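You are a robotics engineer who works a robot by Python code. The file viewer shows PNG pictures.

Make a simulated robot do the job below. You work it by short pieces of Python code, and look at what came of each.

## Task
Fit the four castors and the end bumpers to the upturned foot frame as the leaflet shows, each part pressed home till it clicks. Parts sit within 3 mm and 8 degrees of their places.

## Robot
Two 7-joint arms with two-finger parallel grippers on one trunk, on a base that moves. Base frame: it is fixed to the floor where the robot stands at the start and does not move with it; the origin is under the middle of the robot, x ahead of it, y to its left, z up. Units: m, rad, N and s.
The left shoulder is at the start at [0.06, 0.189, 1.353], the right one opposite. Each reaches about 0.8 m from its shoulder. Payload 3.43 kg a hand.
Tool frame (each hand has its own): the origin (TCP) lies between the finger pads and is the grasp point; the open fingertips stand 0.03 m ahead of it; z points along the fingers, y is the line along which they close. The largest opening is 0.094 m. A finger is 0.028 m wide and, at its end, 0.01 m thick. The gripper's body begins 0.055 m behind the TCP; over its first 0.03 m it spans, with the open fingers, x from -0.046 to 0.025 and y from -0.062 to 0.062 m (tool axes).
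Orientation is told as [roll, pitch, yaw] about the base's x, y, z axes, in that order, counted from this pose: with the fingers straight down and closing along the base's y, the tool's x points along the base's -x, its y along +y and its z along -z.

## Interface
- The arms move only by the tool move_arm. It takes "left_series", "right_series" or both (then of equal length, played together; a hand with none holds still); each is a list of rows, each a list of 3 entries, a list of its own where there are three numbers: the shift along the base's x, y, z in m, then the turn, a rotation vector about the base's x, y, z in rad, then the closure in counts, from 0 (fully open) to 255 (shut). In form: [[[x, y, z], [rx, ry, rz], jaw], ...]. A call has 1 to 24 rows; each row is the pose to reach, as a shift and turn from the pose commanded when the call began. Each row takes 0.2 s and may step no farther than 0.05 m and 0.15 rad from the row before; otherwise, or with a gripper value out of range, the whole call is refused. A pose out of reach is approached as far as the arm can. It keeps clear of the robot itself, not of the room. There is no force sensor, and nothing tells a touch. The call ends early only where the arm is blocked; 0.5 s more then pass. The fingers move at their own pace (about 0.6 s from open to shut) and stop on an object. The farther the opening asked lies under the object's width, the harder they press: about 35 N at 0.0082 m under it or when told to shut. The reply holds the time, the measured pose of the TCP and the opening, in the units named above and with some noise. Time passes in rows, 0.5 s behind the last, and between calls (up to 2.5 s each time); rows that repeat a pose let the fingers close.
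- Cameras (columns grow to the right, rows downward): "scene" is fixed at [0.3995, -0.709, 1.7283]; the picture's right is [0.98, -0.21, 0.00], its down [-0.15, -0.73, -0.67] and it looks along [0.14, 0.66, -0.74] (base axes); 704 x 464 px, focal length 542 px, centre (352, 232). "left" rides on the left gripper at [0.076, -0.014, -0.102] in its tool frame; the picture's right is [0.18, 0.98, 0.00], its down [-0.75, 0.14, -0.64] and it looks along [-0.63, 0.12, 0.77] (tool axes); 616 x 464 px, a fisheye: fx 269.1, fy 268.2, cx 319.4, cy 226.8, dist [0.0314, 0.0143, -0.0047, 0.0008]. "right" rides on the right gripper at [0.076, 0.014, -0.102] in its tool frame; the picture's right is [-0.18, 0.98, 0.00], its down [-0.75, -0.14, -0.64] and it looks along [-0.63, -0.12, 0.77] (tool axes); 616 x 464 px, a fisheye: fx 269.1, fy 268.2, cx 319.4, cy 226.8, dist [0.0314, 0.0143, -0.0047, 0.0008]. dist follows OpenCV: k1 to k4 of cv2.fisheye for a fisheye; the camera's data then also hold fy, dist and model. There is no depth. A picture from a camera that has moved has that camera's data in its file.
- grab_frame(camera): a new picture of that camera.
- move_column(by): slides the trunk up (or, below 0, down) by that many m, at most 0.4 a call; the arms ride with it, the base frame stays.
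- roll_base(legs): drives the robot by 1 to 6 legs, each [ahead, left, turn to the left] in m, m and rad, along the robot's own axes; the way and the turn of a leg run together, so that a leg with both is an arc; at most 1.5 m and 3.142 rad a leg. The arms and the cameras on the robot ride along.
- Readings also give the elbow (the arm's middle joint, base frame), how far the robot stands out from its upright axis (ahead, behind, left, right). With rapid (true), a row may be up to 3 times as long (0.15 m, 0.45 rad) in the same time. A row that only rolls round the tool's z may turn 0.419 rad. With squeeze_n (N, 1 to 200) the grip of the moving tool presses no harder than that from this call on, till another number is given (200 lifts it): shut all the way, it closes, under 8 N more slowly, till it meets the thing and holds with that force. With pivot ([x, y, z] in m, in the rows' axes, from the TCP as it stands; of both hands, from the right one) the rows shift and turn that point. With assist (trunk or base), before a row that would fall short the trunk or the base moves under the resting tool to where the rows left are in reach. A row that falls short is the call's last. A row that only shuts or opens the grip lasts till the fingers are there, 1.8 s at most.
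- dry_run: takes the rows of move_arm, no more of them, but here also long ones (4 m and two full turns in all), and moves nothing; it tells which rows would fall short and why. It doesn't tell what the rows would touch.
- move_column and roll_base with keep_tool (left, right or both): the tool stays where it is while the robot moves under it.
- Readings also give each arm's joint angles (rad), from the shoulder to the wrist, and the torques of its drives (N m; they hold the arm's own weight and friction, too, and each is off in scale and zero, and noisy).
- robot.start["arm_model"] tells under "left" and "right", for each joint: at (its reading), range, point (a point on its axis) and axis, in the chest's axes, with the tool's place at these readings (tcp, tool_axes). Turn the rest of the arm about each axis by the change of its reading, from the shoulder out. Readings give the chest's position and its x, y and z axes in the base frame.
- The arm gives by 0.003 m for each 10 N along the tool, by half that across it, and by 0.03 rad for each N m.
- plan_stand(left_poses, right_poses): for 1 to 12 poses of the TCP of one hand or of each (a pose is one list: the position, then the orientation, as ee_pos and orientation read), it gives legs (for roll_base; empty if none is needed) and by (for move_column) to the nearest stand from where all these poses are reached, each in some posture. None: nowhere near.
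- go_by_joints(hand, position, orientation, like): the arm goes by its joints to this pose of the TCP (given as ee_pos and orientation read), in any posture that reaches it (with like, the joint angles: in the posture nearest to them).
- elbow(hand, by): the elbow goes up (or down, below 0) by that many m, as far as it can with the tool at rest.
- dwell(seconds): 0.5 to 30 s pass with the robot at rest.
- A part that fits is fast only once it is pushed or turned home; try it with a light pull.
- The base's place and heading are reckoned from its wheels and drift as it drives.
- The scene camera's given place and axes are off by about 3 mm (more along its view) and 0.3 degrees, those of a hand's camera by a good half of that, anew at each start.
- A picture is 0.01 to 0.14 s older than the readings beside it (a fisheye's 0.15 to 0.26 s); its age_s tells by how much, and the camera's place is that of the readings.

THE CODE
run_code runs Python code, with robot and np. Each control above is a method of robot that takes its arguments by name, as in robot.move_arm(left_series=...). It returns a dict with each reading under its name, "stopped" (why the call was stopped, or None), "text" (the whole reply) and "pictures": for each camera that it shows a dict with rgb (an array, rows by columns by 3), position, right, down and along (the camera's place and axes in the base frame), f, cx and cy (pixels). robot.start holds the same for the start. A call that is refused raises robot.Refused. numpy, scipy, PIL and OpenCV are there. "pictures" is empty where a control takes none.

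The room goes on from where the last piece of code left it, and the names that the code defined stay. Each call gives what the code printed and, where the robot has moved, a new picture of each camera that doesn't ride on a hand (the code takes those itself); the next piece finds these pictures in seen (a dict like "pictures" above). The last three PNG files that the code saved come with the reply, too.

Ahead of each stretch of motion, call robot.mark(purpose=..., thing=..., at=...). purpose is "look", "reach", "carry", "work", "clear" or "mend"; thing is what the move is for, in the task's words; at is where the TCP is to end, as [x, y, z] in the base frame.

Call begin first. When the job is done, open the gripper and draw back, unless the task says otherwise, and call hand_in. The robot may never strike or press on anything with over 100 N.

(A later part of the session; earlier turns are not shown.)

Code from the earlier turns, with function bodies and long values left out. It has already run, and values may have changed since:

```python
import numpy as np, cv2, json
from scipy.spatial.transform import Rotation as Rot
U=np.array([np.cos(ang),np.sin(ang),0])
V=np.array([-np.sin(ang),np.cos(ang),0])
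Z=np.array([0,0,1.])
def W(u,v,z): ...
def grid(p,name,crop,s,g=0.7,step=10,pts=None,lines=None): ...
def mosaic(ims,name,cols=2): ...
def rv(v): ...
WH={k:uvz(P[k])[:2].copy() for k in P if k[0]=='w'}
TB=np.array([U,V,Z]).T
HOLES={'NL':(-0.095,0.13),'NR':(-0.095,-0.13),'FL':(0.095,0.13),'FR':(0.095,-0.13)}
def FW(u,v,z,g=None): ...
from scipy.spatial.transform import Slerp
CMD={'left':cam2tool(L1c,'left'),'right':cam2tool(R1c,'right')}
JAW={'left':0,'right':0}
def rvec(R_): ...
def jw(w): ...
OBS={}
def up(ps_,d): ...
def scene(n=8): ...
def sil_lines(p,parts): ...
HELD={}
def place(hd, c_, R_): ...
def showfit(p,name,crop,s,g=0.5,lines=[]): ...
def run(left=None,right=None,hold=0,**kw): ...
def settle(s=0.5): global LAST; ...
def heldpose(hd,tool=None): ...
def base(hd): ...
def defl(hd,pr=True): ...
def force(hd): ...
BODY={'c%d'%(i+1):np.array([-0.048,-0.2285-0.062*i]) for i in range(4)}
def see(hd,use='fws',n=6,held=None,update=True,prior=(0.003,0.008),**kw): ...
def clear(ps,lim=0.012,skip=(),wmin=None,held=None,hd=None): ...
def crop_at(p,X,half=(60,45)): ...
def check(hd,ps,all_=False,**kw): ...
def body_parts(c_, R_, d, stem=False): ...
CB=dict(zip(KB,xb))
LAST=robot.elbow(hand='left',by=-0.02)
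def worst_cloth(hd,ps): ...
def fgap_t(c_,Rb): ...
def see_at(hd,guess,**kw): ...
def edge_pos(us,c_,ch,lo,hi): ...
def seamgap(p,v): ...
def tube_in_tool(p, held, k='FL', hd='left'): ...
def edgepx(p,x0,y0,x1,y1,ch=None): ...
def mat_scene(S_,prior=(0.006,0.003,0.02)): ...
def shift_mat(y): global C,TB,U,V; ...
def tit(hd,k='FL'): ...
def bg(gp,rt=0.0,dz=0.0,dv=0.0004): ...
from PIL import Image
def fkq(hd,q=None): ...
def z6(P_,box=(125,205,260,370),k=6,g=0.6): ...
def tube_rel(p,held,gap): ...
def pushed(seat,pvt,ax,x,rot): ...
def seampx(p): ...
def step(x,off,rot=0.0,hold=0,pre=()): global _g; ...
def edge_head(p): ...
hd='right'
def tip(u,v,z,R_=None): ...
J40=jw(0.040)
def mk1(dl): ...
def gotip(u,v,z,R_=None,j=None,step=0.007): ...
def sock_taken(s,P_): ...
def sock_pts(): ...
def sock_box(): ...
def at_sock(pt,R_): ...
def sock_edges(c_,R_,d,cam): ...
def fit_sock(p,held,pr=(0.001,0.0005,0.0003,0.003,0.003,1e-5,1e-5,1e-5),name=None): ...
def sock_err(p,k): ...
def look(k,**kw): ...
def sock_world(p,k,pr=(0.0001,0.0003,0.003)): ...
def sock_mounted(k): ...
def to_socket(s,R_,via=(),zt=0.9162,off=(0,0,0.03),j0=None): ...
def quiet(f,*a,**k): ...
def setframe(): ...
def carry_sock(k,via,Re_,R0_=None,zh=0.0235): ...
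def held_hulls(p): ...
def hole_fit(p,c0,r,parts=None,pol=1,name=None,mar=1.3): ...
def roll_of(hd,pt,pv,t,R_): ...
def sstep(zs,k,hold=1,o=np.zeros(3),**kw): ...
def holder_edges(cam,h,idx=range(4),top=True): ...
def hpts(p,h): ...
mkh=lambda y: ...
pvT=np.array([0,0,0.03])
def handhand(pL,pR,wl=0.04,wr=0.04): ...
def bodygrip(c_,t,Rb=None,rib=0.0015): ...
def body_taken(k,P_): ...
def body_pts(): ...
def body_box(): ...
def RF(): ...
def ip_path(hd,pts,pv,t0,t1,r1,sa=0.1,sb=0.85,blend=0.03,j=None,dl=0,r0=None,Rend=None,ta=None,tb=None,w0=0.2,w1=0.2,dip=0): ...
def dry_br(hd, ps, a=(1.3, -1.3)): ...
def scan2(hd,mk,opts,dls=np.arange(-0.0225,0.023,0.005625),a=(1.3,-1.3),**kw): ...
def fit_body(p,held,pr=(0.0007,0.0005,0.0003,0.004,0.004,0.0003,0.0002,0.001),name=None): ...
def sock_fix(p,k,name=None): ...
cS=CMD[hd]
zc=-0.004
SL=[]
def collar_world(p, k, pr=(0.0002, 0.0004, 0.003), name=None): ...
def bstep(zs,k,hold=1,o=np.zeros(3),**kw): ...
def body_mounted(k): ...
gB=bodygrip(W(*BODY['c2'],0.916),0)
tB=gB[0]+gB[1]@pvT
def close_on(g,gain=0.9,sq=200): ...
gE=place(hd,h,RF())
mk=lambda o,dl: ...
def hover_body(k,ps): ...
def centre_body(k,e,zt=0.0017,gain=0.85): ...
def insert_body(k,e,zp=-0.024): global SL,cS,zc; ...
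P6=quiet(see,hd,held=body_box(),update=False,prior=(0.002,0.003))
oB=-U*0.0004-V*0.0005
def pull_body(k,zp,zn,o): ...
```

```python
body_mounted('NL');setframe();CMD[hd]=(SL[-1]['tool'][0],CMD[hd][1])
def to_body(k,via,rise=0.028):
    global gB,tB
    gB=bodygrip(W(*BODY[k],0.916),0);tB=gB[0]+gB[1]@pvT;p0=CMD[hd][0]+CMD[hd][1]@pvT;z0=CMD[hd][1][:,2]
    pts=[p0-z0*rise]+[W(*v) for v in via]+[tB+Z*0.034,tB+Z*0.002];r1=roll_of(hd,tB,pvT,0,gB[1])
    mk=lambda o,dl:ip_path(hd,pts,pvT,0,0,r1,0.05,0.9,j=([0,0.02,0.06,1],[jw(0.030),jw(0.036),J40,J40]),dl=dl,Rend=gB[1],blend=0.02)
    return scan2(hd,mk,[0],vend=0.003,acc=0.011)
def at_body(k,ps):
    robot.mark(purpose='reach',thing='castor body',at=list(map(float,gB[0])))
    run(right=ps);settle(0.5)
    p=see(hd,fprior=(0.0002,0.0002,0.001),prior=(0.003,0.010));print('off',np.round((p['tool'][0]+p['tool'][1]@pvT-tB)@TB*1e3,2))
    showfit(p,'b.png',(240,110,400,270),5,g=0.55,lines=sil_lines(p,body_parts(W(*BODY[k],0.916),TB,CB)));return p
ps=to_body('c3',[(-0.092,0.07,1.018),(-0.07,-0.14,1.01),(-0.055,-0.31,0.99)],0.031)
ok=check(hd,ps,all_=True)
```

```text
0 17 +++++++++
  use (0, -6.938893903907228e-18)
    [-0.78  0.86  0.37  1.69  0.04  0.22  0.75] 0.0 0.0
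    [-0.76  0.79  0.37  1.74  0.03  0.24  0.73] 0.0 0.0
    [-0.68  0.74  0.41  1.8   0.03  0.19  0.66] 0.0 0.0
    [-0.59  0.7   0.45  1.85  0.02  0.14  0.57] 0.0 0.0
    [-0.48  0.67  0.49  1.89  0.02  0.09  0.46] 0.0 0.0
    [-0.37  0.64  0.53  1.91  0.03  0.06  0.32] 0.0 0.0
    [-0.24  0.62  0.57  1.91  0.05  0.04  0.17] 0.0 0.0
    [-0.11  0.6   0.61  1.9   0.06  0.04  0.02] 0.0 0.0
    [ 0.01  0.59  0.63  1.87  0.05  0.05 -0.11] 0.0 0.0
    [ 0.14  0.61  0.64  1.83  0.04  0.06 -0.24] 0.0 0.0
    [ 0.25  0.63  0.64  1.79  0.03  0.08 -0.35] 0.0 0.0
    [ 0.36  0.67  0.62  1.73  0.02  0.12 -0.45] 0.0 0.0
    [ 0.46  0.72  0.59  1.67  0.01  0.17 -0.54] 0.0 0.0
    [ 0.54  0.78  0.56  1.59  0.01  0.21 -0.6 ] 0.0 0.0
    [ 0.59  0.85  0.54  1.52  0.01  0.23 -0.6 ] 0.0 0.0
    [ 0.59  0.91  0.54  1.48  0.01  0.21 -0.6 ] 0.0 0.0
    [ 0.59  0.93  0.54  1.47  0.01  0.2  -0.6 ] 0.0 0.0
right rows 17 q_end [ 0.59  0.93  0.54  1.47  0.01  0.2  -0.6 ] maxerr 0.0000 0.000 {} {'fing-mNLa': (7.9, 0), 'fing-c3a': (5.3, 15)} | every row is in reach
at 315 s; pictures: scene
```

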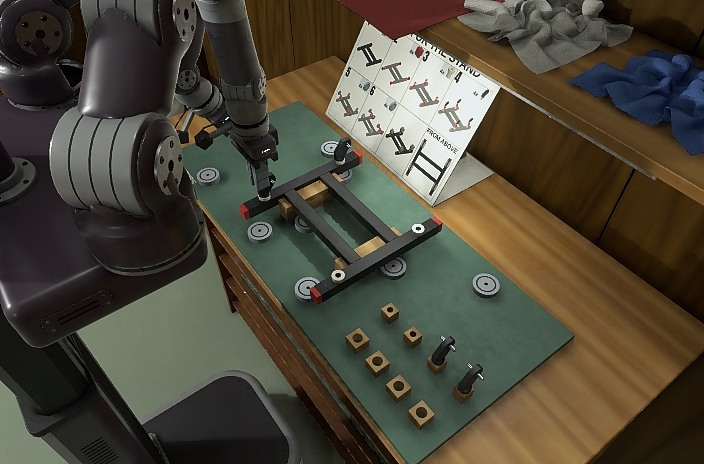

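```python
def lagged(hd,ps,tau=0.14,dt=0.04):
    K=[(*CMD[hd],JAW[hd])]+list(ps)+[ps[-1]]*2;t=np.arange(len(K))*0.2;tt=np.arange(0,t[-1],dt)
    P_=np.stack([np.interp(tt,t,[k[0][i] for k in K]) for i in range(3)],1);Rs=Slerp(t,Rot.from_matrix([k[1] for k in K]))(tt).as_matrix();J=np.interp(tt-0.05,t,[k[2] for k in K])
    p,R_=K[0][:2];out=[];a=1-np.exp(-dt/tau)
    for i in range(len(tt)):
        p=p+a*(P_[i]-p);R_=rv(a*rvec(Rs[i]@R_.T))@R_;out.append((p,R_,J[i]))
    return out[2::2]
ps=to_body('c3',[(-0.092,0.07,1.022),(-0.07,-0.14,1.01),(-0.055,-0.31,0.992)],0.036)
print(clear(lagged(hd,ps),hd=hd))
if check(hd,ps): P1=at_body('c3',ps)
```

```text
0 17 +++++++++
  use (0, -6.938893903907228e-18)
{'fing-mNLp': (-2.4, 0), 'fing-mNLa': (6.3, 1), 'fing-c3p': (10.6, 38), 'fing-c3a': (4.5, 41)}
right rows 17 q_end [ 0.59  0.93  0.54  1.47  0.01  0.2  -0.6 ] maxerr 0.0000 0.000 {} {'fing-mNLa': (7.9, 0), 'fing-c3a': (5.3, 15)} | every row is in reach
right t=319.4 uvz [-0.0527 -0.3499  0.9748] read-cmd mm [ 0.8 -0.9  1.2] mrad [-6. -1. -1.] w 0.0397 q [ 0.59  1.09  0.19  1.72 -0.03  0.14 -0.55] chest z 1.3582
  locate F_sFR 5/7 bot 16/17 hold 67/69 top 60/65 w7 40/40 w7b 12/13 w7o 26/26 xbot 4/4 xtop 19/19 | med 0.13 sd [0.17 0.14 0.25 1.17 2.12 0.54] frame [-0.85 -0.26  2.42]
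  seen-cmd mm [0.3  0.03 2.46] mrad [-6. -2. -4.] | seen-read [-0.5  1.2  1.2] [-1. -1. -1.]
off [ 0.31 -0.    4.46]
at 320 s; pictures: scene, b.png
```

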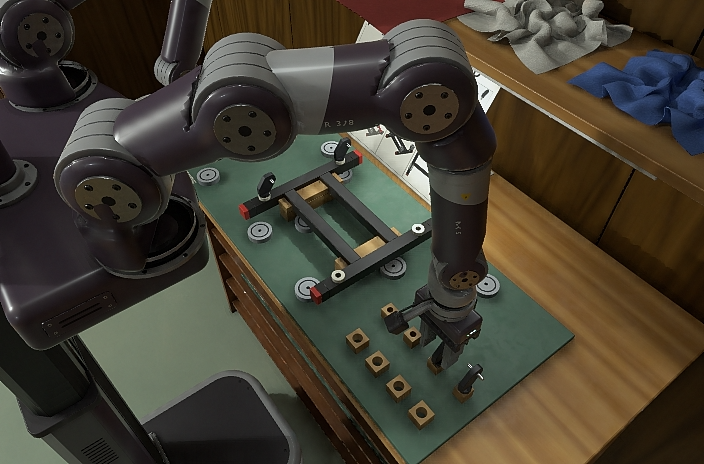

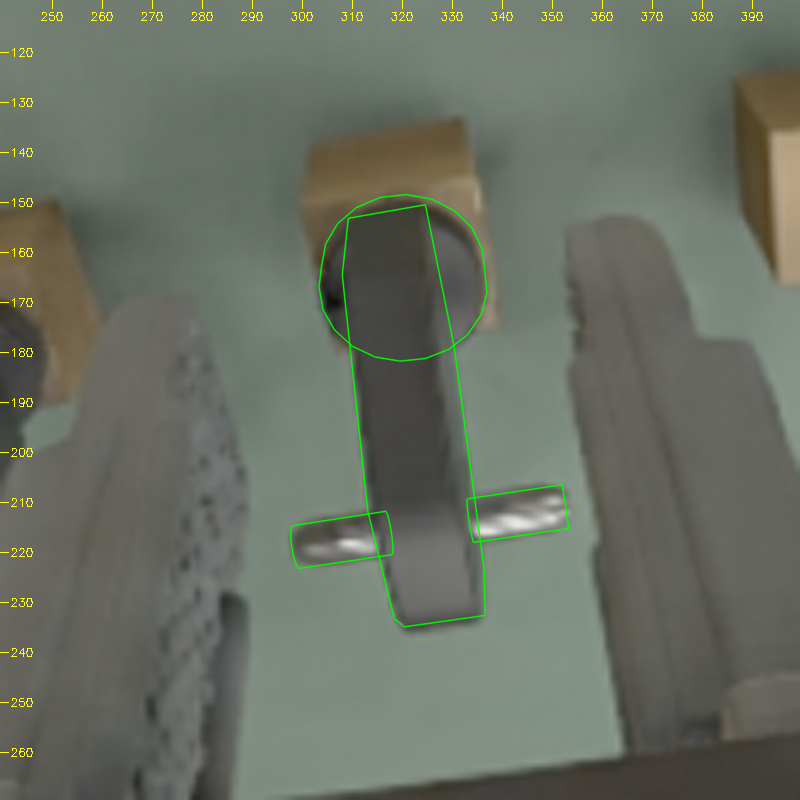

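```python
def take_body(k):
    close_on((gB[0]-U*0.0003+Z*0.0002,CMD[hd][1]),1.0)
    p=see(hd,update=False,fprior=(0.0002,0.0002,0.001));print('off',np.round((p['tool'][0]+p['tool'][1]@pvT-tB)@TB*1e3,2))
    body_taken(k,p);setframe();CMD[hd]=(p['tool'][0],CMD[hd][1]);return p
def carry_body(k,via):
    global gE
    c0=heldpose(hd)[0];h=FW(*HOLES[k],0.953);pvH=HELD[hd][0];gE=place(hd,h,RF())
    pts=[c0+Z*0.04]+[W(*v) for v in via]+[h+Z*0.038,h+Z*0.026];r1=roll_of(hd,h,pvH,0,gE[1])
    mk=lambda o,dl:ip_path(hd,pts,pvH,0,0,r1,0.11,0.94,blend=0.02,dl=dl,Rend=gE[1],w0=0.15,w1=0.15,dip=o)
    return scan2(hd,mk,[0],vmax=0.04,vend=0.002,acc=0.007)
P3=take_body('c3')
ps=carry_body('FR',[(-0.035,-0.325,0.978),(0.06,-0.18,0.992)]);print(worst_cloth(hd,ps))
if 0.008<LAST['right_gripper_width']<0.0105 and check(hd,ps,held=body_pts(),wmin=0.009,skip=('c3h',)): P4,e=hover_body('FR',ps)
```

```text
right t=321.0 uvz [-0.054  -0.3502  0.9705] read-cmd mm [-0.2 -1.2 -1.3] mrad [1. 3. 1.] w 0.0086 q [ 0.59  1.1   0.19  1.71 -0.03  0.13 -0.55] chest z 1.3582
   defl uvz mm [-0.7  0.  -0. ] mrad [ 0.  2. -0.] w 0.0086 dtau [ 0.3 -0.5 -0.5  0.2 -0.  -0.1  0. ]
[-0.7 -0.5  1.9]
  locate F_sFR 5/5 bot 14/16 hold 75/77 top 59/65 w7 40/40 w7b 12/13 w7o 27/27 xtop 19/19 | med 0.11 sd [0.16 0.13 0.24 1.12 2.08 0.52] frame [-0.72 -0.21  2.78]
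  seen-cmd mm [-0.89  0.22 -0.65] mrad [ 1.  1. -0.] | seen-read [-0.7  1.4  0.6] [ 0. -1. -1.]
off [-1.15  0.05 -0.44]
held [-4.64  0.   55.16] [[-1.  0. -0.]
 [ 0.  1.  0.]
 [ 0.  0. -1.]]
   0 13 +++++++++
  use (0, -6.938893903907228e-18)
[263, 264, 258, 233, 199, 164, 129, 96, 70, 48, 34, 28, 29]
right rows 13 q_end [-0.02  1.01  0.24  1.39  0.    0.5   0.02] maxerr 0.0000 0.000 {'shelf': 0.021, 'cloth': 0.029} {'held-mat': (10.5, 0), 'held-msFR': (6.0, 12)} | every row is in reach
right t=324.7 uvz [ 0.09   -0.1311  1.0343] read-cmd mm [ 0.5 -1.   0.2] mrad [2. 5. 2.] w 0.0086 q [-0.02  1.08  0.08  1.5   0.    0.48  0.01] chest z 1.3577
  locate bot 16/16 top 67/80 w4 10/12 w6 17/17 w7 15/15 w7o 16/16 w8 40/40 w8b 13/14 w8o 36/36 xtop 48/59 | med 0.18 sd [0.36 0.33 0.22 1.92 2.87 0.59] frame [-0.65 -0.95  1.76]
  seen-cmd mm [-0.9  -0.3  -0.15] mrad [ 3. -3.  0.] | seen-read [-1.6  0.5 -0.3] [ 1. -8. -2.]
  body fit [ 0.73 -0.06  0.05 -0.45  0.73 -0.    0.02  0.11] sd [0.12 0.15 0.2  3.84 2.89 0.01 0.09 0.26] 25 31
  socket [-0.51  0.33 -0.02] 43 43 | tip-bore mm [-0.01  0.15  5.94] rot mrad [ 3. -2.  0.]
at 325 s; pictures: scene, b.png
```

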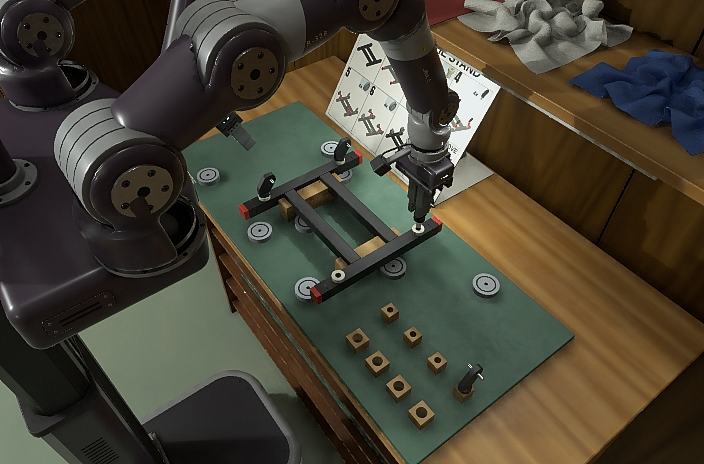

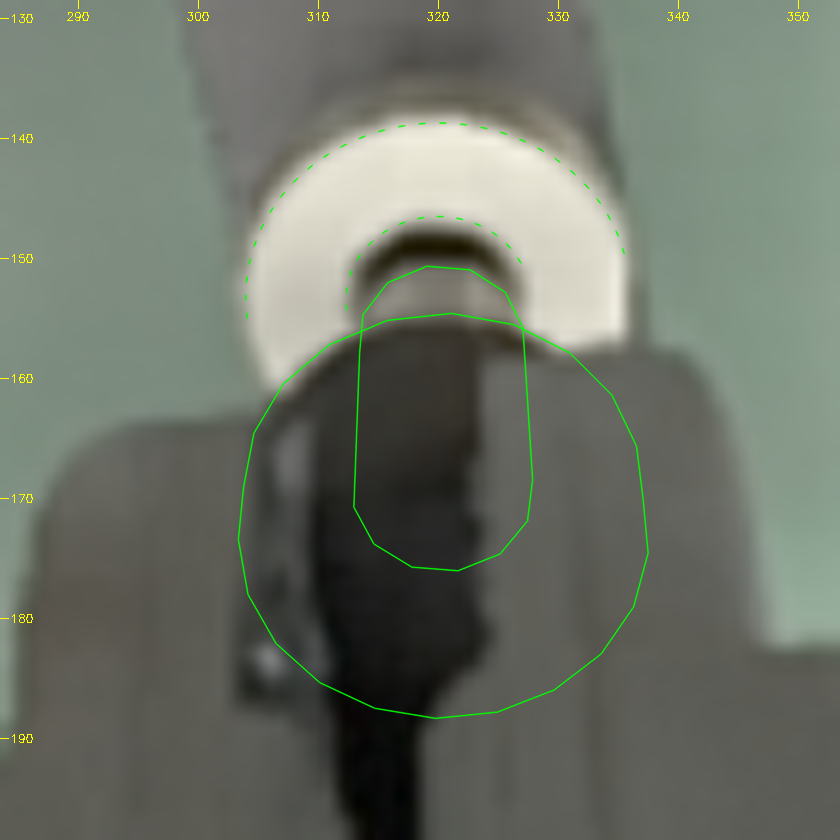

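```python
def insert_body(k,e,zp=-0.0245):
    global cS,zc,SL
    base(hd);c=CMD[hd];o=-TB@np.array([e[0],e[1],0]);o=o if np.linalg.norm(o)>0.0005 else 0*o
    zs=([e[2]*0.45,e[2]*0.8] if e[2]>0.003 else [e[2]*0.6])+[e[2]+0.0012,e[2]+0.0032,e[2]+0.0055]
    run(right=([(*up(c,o),255)] if np.linalg.norm(o)>0 else [])+[(*up(c,o-Z*x),255) for x in zs]);d=defl(hd);F=force(hd);print(np.round(F,1))
    cS=CMD[hd];zc=-0.0055;SL=[]
    if d[2]<0.0032 and F[2]>-5:
        robot.mark(purpose='work',thing='castor body',at=list(map(float,gE[0])))
        r=bstep([-0.009,-0.013,-0.0165,-0.0195,-0.022,zp],k,hold=1)
        mosaic([z6(P_,(125,200,280,355),8,0.55) for P_ in SL],'b.png',1);return r
insert_body('FR',e,-0.024)
```

```text
right t=326.5 uvz [ 0.0897 -0.1316  1.0213] read-cmd mm [ 1.2 -1.1 -1.2] mrad [-2. 11. -0.] w 0.0086 q [-0.02  1.12  0.08  1.47  0.    0.48  0.01] chest z 1.3577
   defl uvz mm [-0.4 -0.6 -1.6] mrad [-1.  3. -2.] w 0.0086 dtau [ 0.8 -0.5  0.2 -0.2 -0.2 -0.4  0. ]
[ 0.4 -1.7  0.1]
cmd -4.0 hand-seat [-0.28  0.26 -0.08] rot [ 1.  1. -1.] F [  5.1   2.  -10.4] tq [-0.8  2.8  0.9 -0.5  0.4 -1.5 -0. ] w 0.0086 read z 1007.2 collar (array([-0.23,  0.11, -0.  ,  0.29,  0.01]), 9)
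at 328 s; pictures: scene, b.png
```

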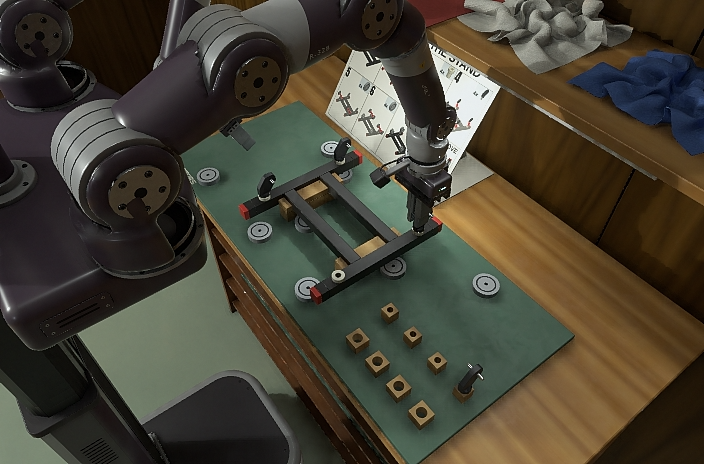

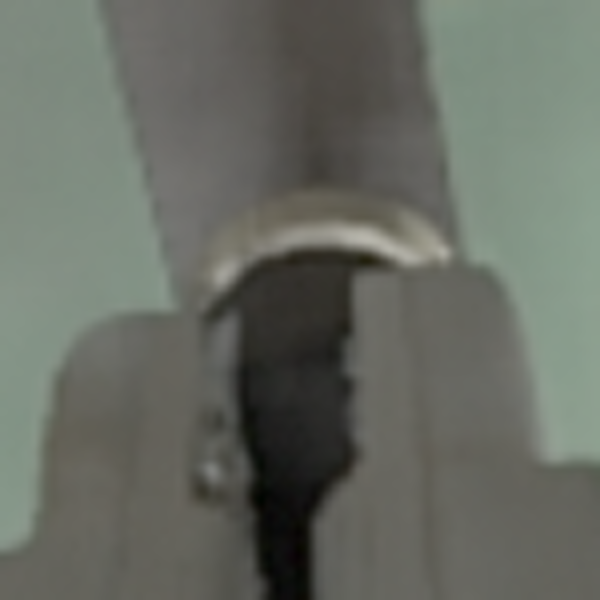

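```python
def pull_body(k,zp,zn,o):
    bstep([zp,zp+0.55*(zn-zp),zn],k,hold=0,o=o)
    bstep([zn+x for x in(0,0.0013,0.0027,0.0041,0.0055)],k,hold=1,o=o,squeeze_n=2)
    mosaic([z6(P_,(125,200,280,355),6,0.55) for P_ in SL[-3:]],'b.png',3)
    S1=scene();c_=FW(*HOLES[k],0.953);b=crop_at(S1,c_+Z*0.015,(24,24));grid(S1,'c.png',b,14,g=0.6,lines=sil_lines(S1,body_parts(c_,RF(),CB)[:1]))
pull_body('FR',-0.0245,-0.0193,-U*0.0005)
```

```text
cmd 0.7 hand-seat [-0.29  0.29 -0.3 ] rot [1. 0. 0.] F [ 0.9 -1.2  3.2] tq [ 0.6 -2.2 -0.8 -0.9  0.1 -0.6  0. ] w 0.0086 read z 1007.2 collar (array([-0.2 ,  0.39, -0.  , -0.07,  0.  ]), 11)
cmd 6.2 hand-seat [-0.05  0.2   3.01] rot [ 2. -1.  1.] F [-0.7 -1.5  3.6] tq [ 0.7 -1.5 -0.5 -0.3 -0.1  0.   0. ] w 0.0099 read z 1011.3 collar (array([-0.31,  0.07, -0.  , -0.25,  0.07]), 12)
at 330 s; pictures: scene, b.png, c.png
```

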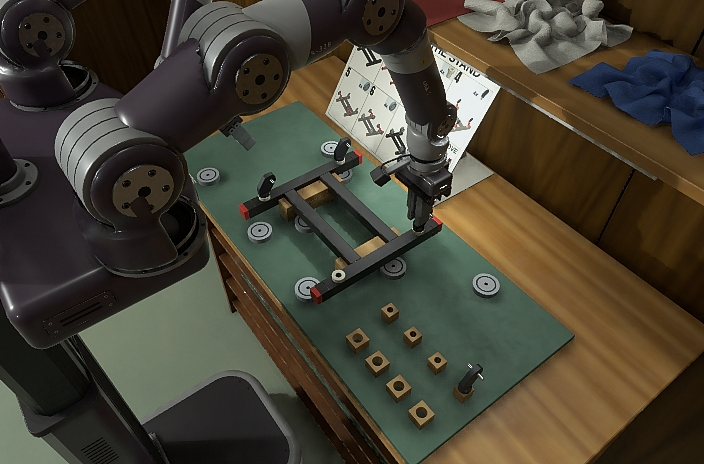

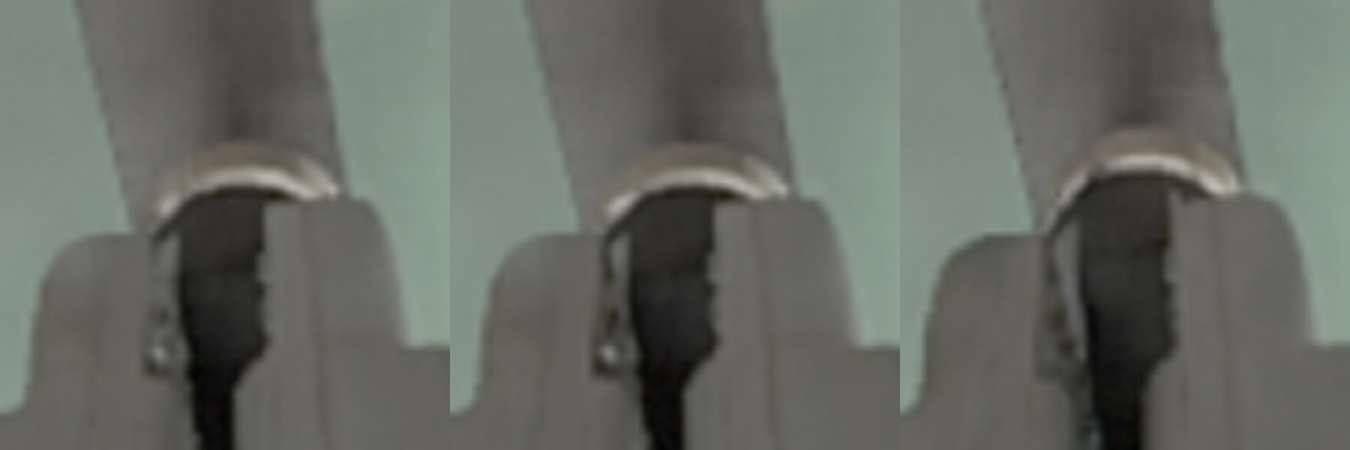

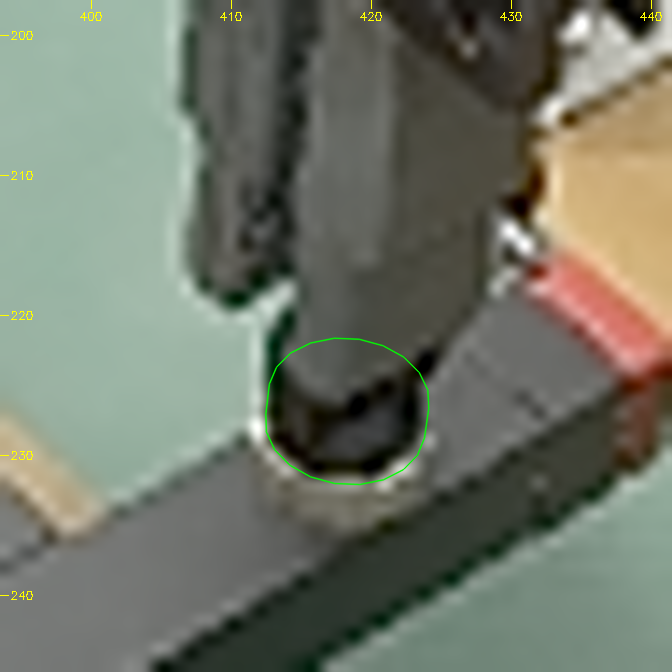

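```python
body_mounted('FR');setframe();CMD[hd]=(SL[-1]['tool'][0]+Z*0.0005,CMD[hd][1])
k='c4';gB=bodygrip(W(*BODY[k],0.916),0);tB=gB[0]+gB[1]@pvT;p0=CMD[hd][0]+CMD[hd][1]@pvT
pts=[p0+Z*0.012-U*0.002,p0+Z*0.034-U*0.018,W(0.02,-0.24,1.012),W(-0.045,-0.385,0.992),tB+Z*0.034,tB+Z*0.002];r1=roll_of(hd,tB,pvT,0,gB[1])
mk=lambda o,dl:ip_path(hd,pts,pvT,0,0,r1,0.08,0.9,j=([0,0.02,0.06,1],[jw(0.030),jw(0.036),J40,J40]),dl=dl,Rend=gB[1],blend=0.02)
ps=scan2(hd,mk,[0],vend=0.003,acc=0.011);print(clear(lagged(hd,ps)[2:],hd=hd),worst_cloth(hd,ps))
if check(hd,ps): P1=at_body('c4',ps)
```

```text
0 13 +++++++++
  use (0, -6.938893903907228e-18)
{'fing-mFRa': (7.4, 0), 'fing-mFRp': (10.2, 4), 'fing-c4p': (11.7, 26), 'fing-c4a': (4.3, 29)} [30, 32, 63, 97, 133, 168, 202, 235, 265, 290, 300, 298, 297]
right rows 13 q_end [ 0.72  1.06  0.35  1.43  0.01  0.3  -0.72] maxerr 0.0000 0.000 {'shelf': 0.032, 'cloth': 0.03} {'fing-mFRa': (8.2, 0), 'fing-c4a': (5.3, 11)} | every row is in reach
right t=334.1 uvz [-0.0505 -0.411   0.9746] read-cmd mm [ 3. -0.  1.] mrad [ 2. -1.  1.] w 0.0397 q [ 0.71  1.12  0.21  1.53  0.    0.28 -0.71] chest z 1.3582
  locate bot 21/27 hold 59/59 top 47/56 w7 40/40 w7b 14/15 w7o 32/32 | med 0.12 sd [0.19 0.14 0.51 1.65 2.58 0.57] frame [-0.75 -0.14  3.99]
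  seen-cmd mm [2.01 1.07 2.3 ] mrad [ 5.  1. -1.] | seen-read [-1.1  1.2  1.4] [ 3.  2. -2.]
off [2.01 1.09 4.3 ]
at 335 s; pictures: scene, b.png
```

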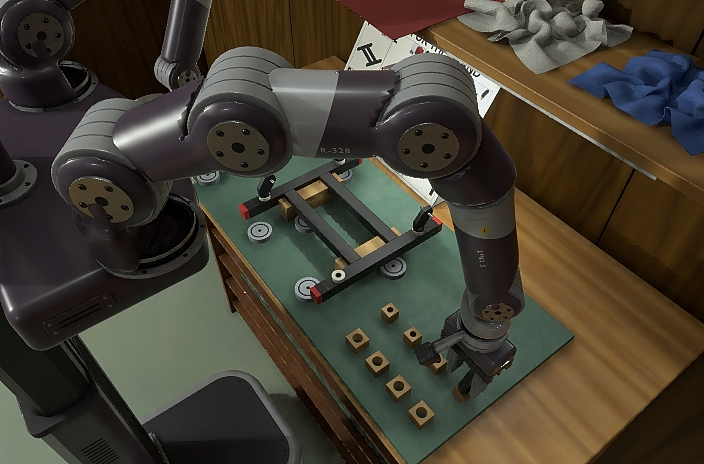

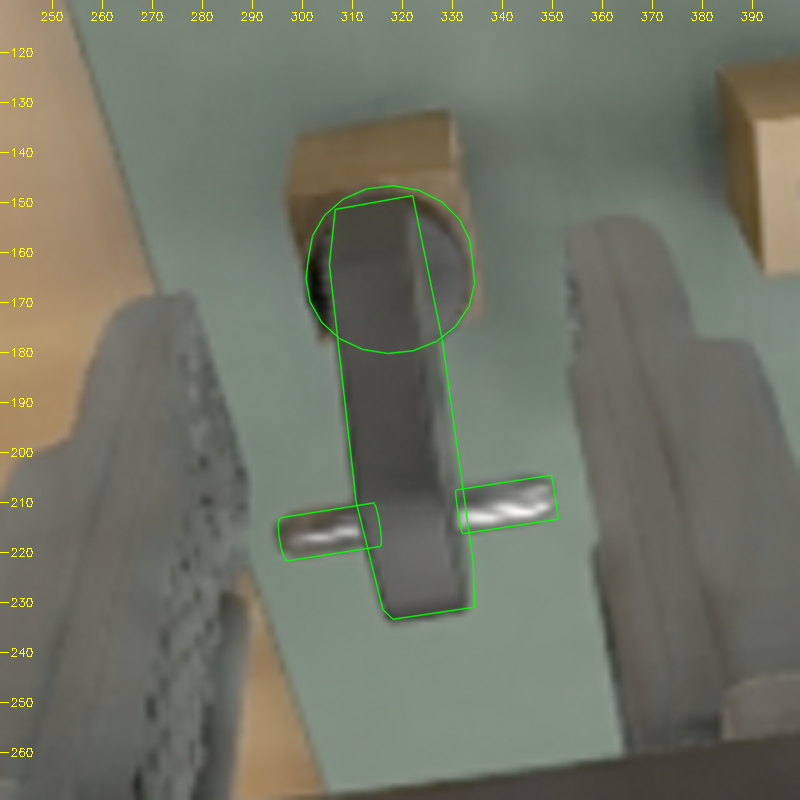

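```python
gB=up(gB,U*0.0005+Z*0.0003);tB=gB[0]+gB[1]@pvT
P3=take_body('c4')
ps=carry_body('NR',[(-0.055,-0.38,0.978),(-0.088,-0.18,0.992)])
if 0.008<LAST['right_gripper_width']<0.0105 and check(hd,ps,held=body_pts(),wmin=0.009,skip=('c4h',)): P4,e=hover_body('NR',ps)
```

```text
right t=335.9 uvz [-0.0528 -0.4132  0.9701] read-cmd mm [ 0.5 -2.2 -2. ] mrad [-1.  2.  1.] w 0.0091 q [ 0.72  1.13  0.21  1.52  0.    0.28 -0.72] chest z 1.3582
   defl uvz mm [-0.6 -1.  -0.6] mrad [ 2.  4. -1.] w 0.0091 dtau [-0.6  0.1 -0.1 -0.5 -0.  -0.2  0.1]
[ 1.9  0.3 -1.5]
  locate bot 21/27 hold 68/69 top 43/53 w7 40/40 w7b 14/14 w7o 36/36 | med 0.11 sd [0.18 0.13 0.48 1.55 2.5  0.57] frame [-0.75 -0.15  4.03]
  seen-cmd mm [-1.17 -0.97 -0.73] mrad [ 2.  1. -1.] | seen-read [-1.7  1.1  1.3] [ 3. -1. -2.]
off [-1.52 -0.81 -0.53]
held [-4.58  0.   55.37] [[-1.     0.     0.002]
 [ 0.     1.     0.   ]
 [-0.002  0.    -1.   ]]
   0 13 +++++++++
  use (0, -6.938893903907228e-18)
right rows 13 q_end [-0.04  0.58  0.65  1.97 -0.   -0.06  0.04] maxerr 0.0000 0.001 {} {'held-mat': (11.0, 0), 'held-msNR': (6.0, 12)} | every row is in reach
right t=339.6 uvz [-0.0998 -0.1335  1.0359] read-cmd mm [ 0.2 -3.   1.5] mrad [-5.  2.  1.] w 0.0091 q [-0.03  0.42  0.88  1.83 -0.27  0.02  0.3 ] chest z 1.3574
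  locate bot 18/18 top 96/106 w2 40/40 w2b 14/14 w2o 36/36 w3 52/52 w3o 20/20 w4 40/40 w5 15/15 w5b 13/13 w5o 13/14 xbot 17/23 xtop 51/77 | med 0.11 sd [0.31 0.15 0.51 1.52 1.82 0.65] frame [-0.35 -0.35  4.01]
  seen-cmd mm [-0.72 -0.81  1.47] mrad [-2.  2. -2.] | seen-read [-1.1  2.  -0.1] [ 3.  0. -3.]
  body fit [ 0.6  -0.2   0.04  0.64  0.57 -0.    0.03  0.1 ] sd [0.12 0.16 0.2  3.88 2.9  0.01 0.09 0.26] 23 31
  socket [ 0.02  0.53 -0.01] 38 38 | tip-bore mm [-0.93 -1.37  7.51] rot mrad [-1.  2. -3.]
at 340 s; pictures: scene, b.png
```

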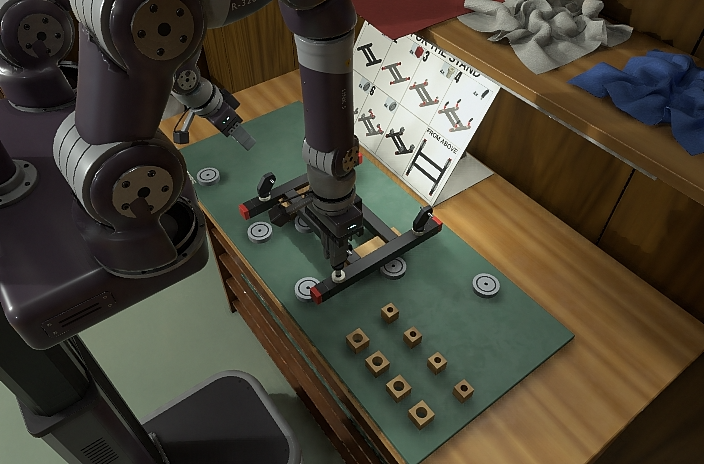

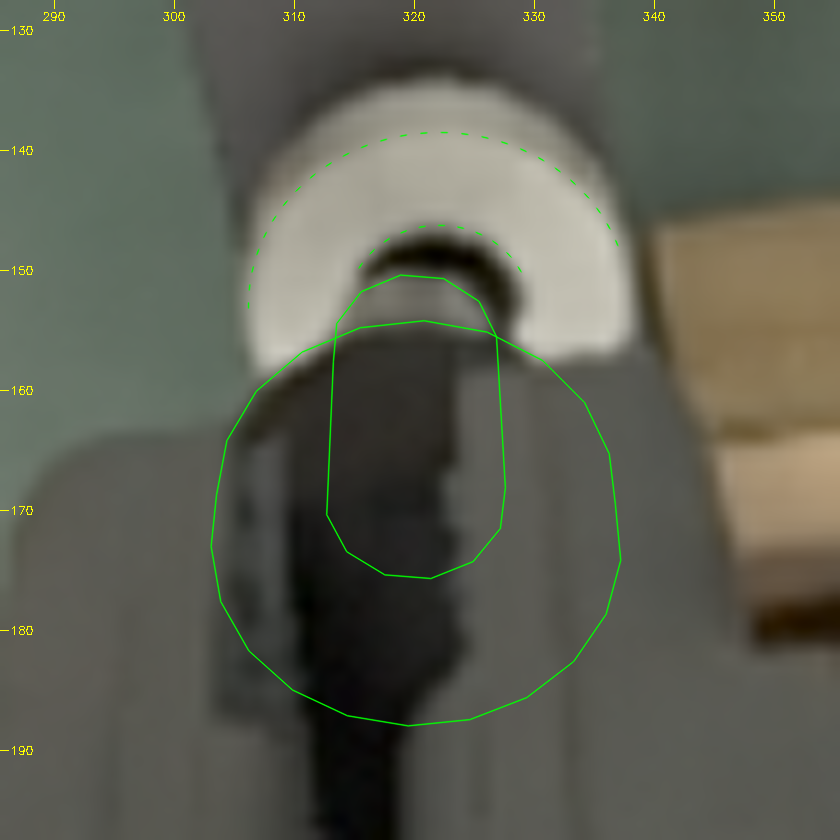

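```python
P5,e=centre_body('NR',e,0.002,0.9)
```

```text
right t=341.0 uvz [-0.1002 -0.1303  1.0301] read-cmd mm [-0.4 -0.3 -0.2] mrad [-3. -0.  3.] w 0.0091 q [-0.04  0.42  0.91  1.79 -0.27  0.02  0.31] chest z 1.3574
  socket [-0.14  0.6  -0.01] 34 35 | tip-bore mm [0.06 0.9  1.69] rot mrad [-2.  2. -3.]
at 342 s; pictures: scene, b.png
```

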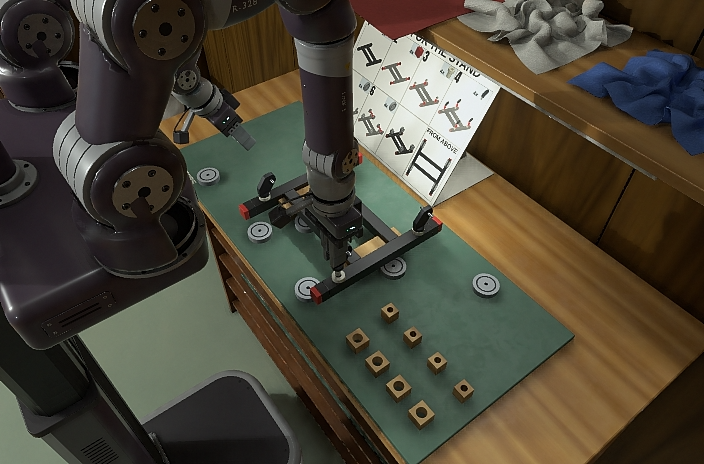

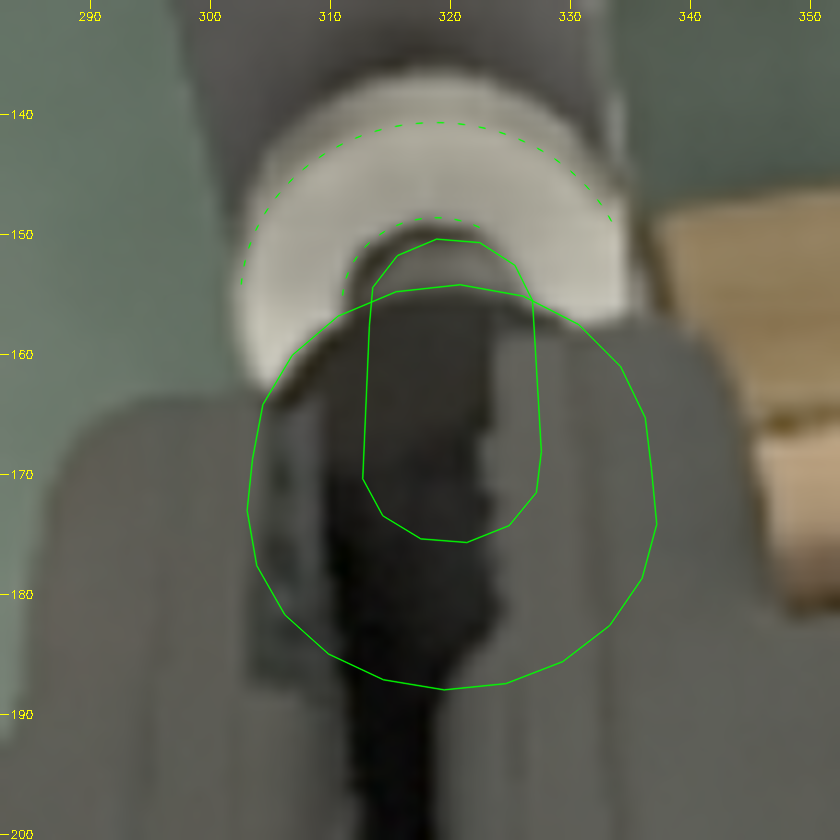

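```python
insert_body('NR',e*np.array([1,0.7,1]),-0.024)
```

```text
right t=342.8 uvz [-0.0985 -0.1301  1.0226] read-cmd mm [ 1.3  0.5 -0.5] mrad [-8.  3.  1.] w 0.0091 q [-0.04  0.42  0.97  1.73 -0.28  0.04  0.32] chest z 1.3578
   defl uvz mm [ 1.6  0.7 -0.4] mrad [-5.  3. -2.] w 0.0091 dtau [-0.6 -0.3 -0.2 -0.6 -0.1 -0.5  0.1]
[ 1.1  2.4 -1.2]
cmd -4.0 hand-seat [ 0.77  0.12 -0.01] rot [-1. -1. -5.] F [  1.9   3.4 -12.1] tq [-0.9  2.7  1.1 -0.3 -0.  -0.7 -0. ] w 0.0091 read z 1007.5 collar (array([ 0.92,  0.3 ,  0.  , -2.73,  0.01]), 14)
at 344 s; pictures: scene, b.png
```

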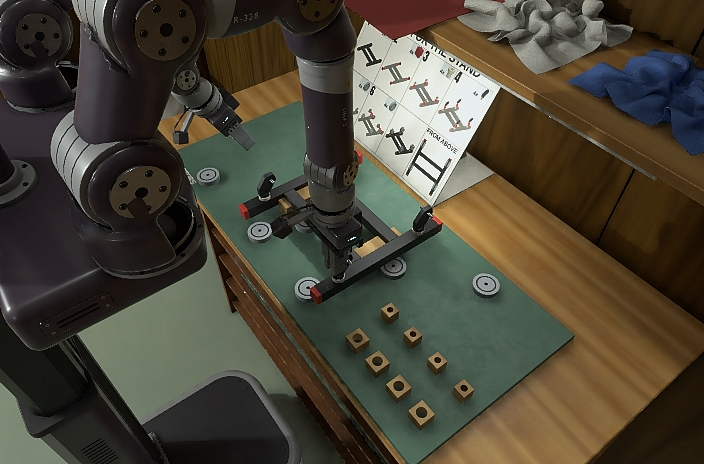

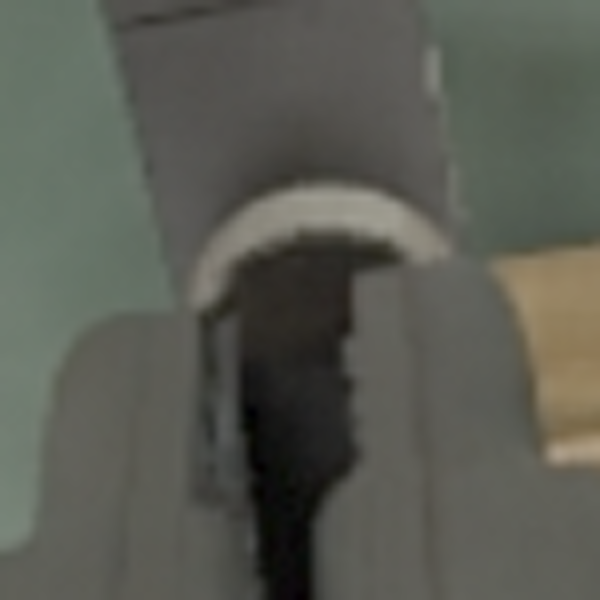

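```python
pull_body('NR',-0.0238,-0.0202,-U*0.0006-V*0.0004)
```

```text
cmd -0.2 hand-seat [ 0.8   0.1  -0.03] rot [-2. -2. -6.] F [ 1.9  1.6 -7.8] tq [-0.5  1.5  0.2 -0.6 -0.2 -0.4  0. ] w 0.0091 read z 1007.5 collar (array([ 0.94,  0.26,  0.  , -2.63,  0.05]), 14)
cmd 5.3 hand-seat [1.04 0.08 3.26] rot [-1.  5. -5.] F [-0.3  1.7  1.6] tq [-0.5 -0.3 -0.2 -0.  -0.1  0.1  0. ] w 0.0101 read z 1012.3 collar (array([ 0.88,  0.19,  0.  , -2.69,  0.15]), 19)
at 347 s; pictures: scene, b.png, c.png
```

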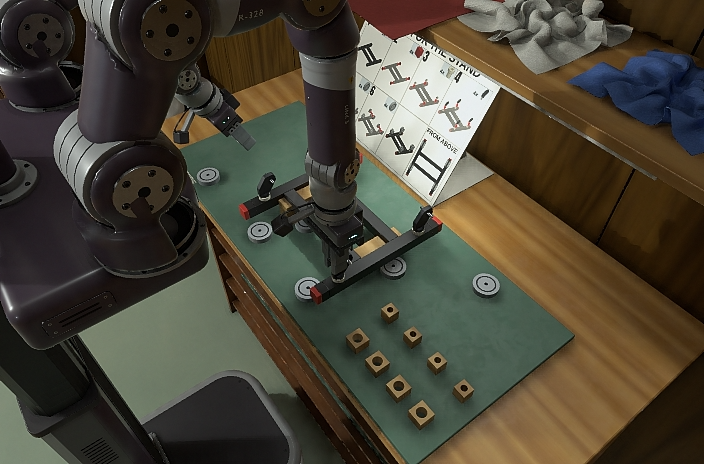

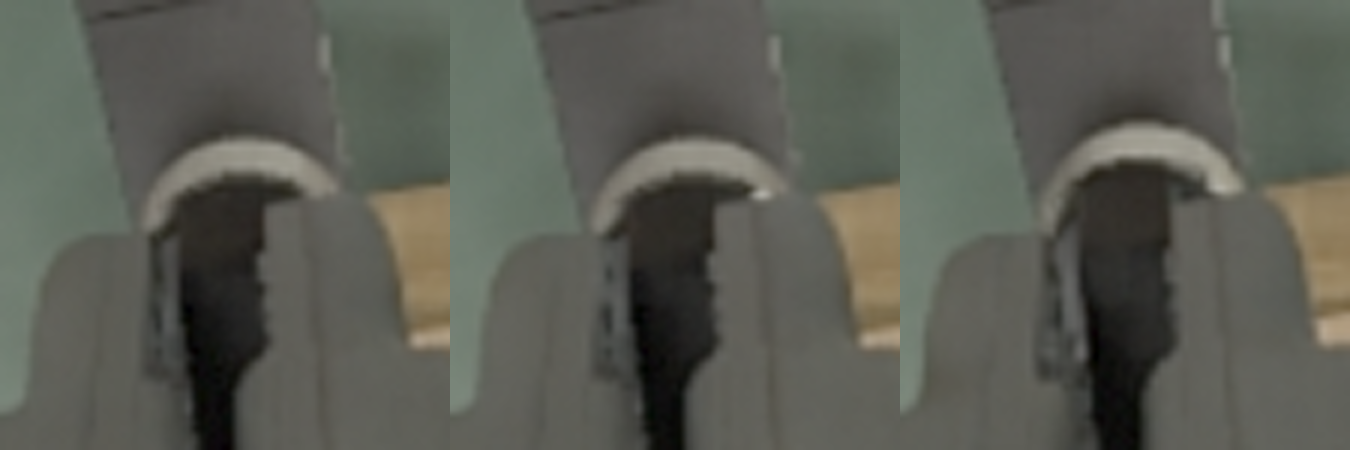

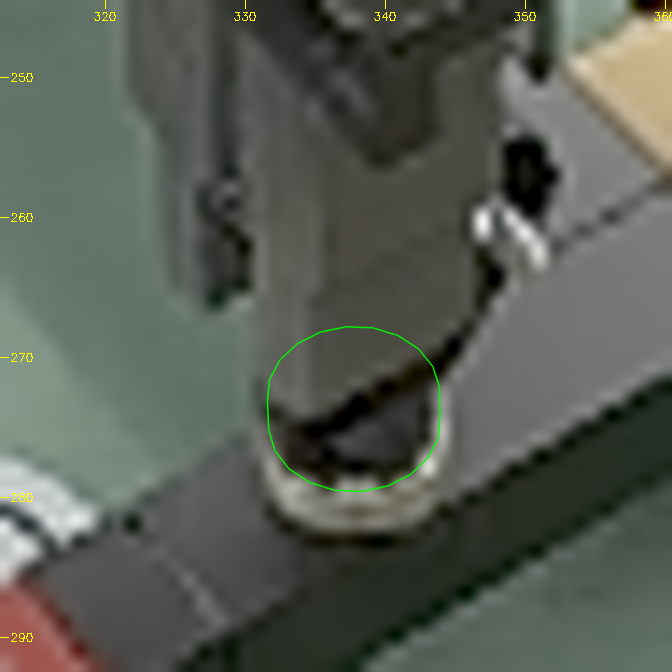

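```python
body_mounted('NR');setframe();CMD[hd]=(SL[-1]['tool'][0]+Z*0.001,CMD[hd][1])
print(WH); print([k for k in OBS])
S1=scene();Image.fromarray(np.clip(255*(np.asarray(S1['rgb'],np.float32)/255)**0.75,0,255).astype(np.uint8)).crop((180,40,520,330)).resize((1360,1160),Image.BICUBIC).save('a.png')
import glob;print([f for f in glob.glob('*.png')])
```

```text
{'w1': array([-0.145 ,  0.3089]), 'w2': array([-0.1359,  0.0904]), 'w3': array([-0.1364, -0.0893]), 'w4': array([0.1346, 0.2217]), 'w8': array([ 0.1361, -0.282 ]), 'w7': array([ 0.0246, -0.1441]), 'w5': array([-0.0435,  0.0565]), 'w6': array([0.0999, 0.1332])}
['c1h', 'c2h', 'c3h', 'c4h', 'msNR', 'msFR', 'msFL', 'msNL', 'mFLp', 'mFLa', 'mFLc', 'mNLp', 'mNLa', 'mNLc', 'mFRp', 'mFRa', 'mFRc', 'mNRp', 'mNRa', 'mNRc']
['r.png', 'a.png', 'c.png', 'l.png', 'b.png']
at 347 s; pictures: a.png
```

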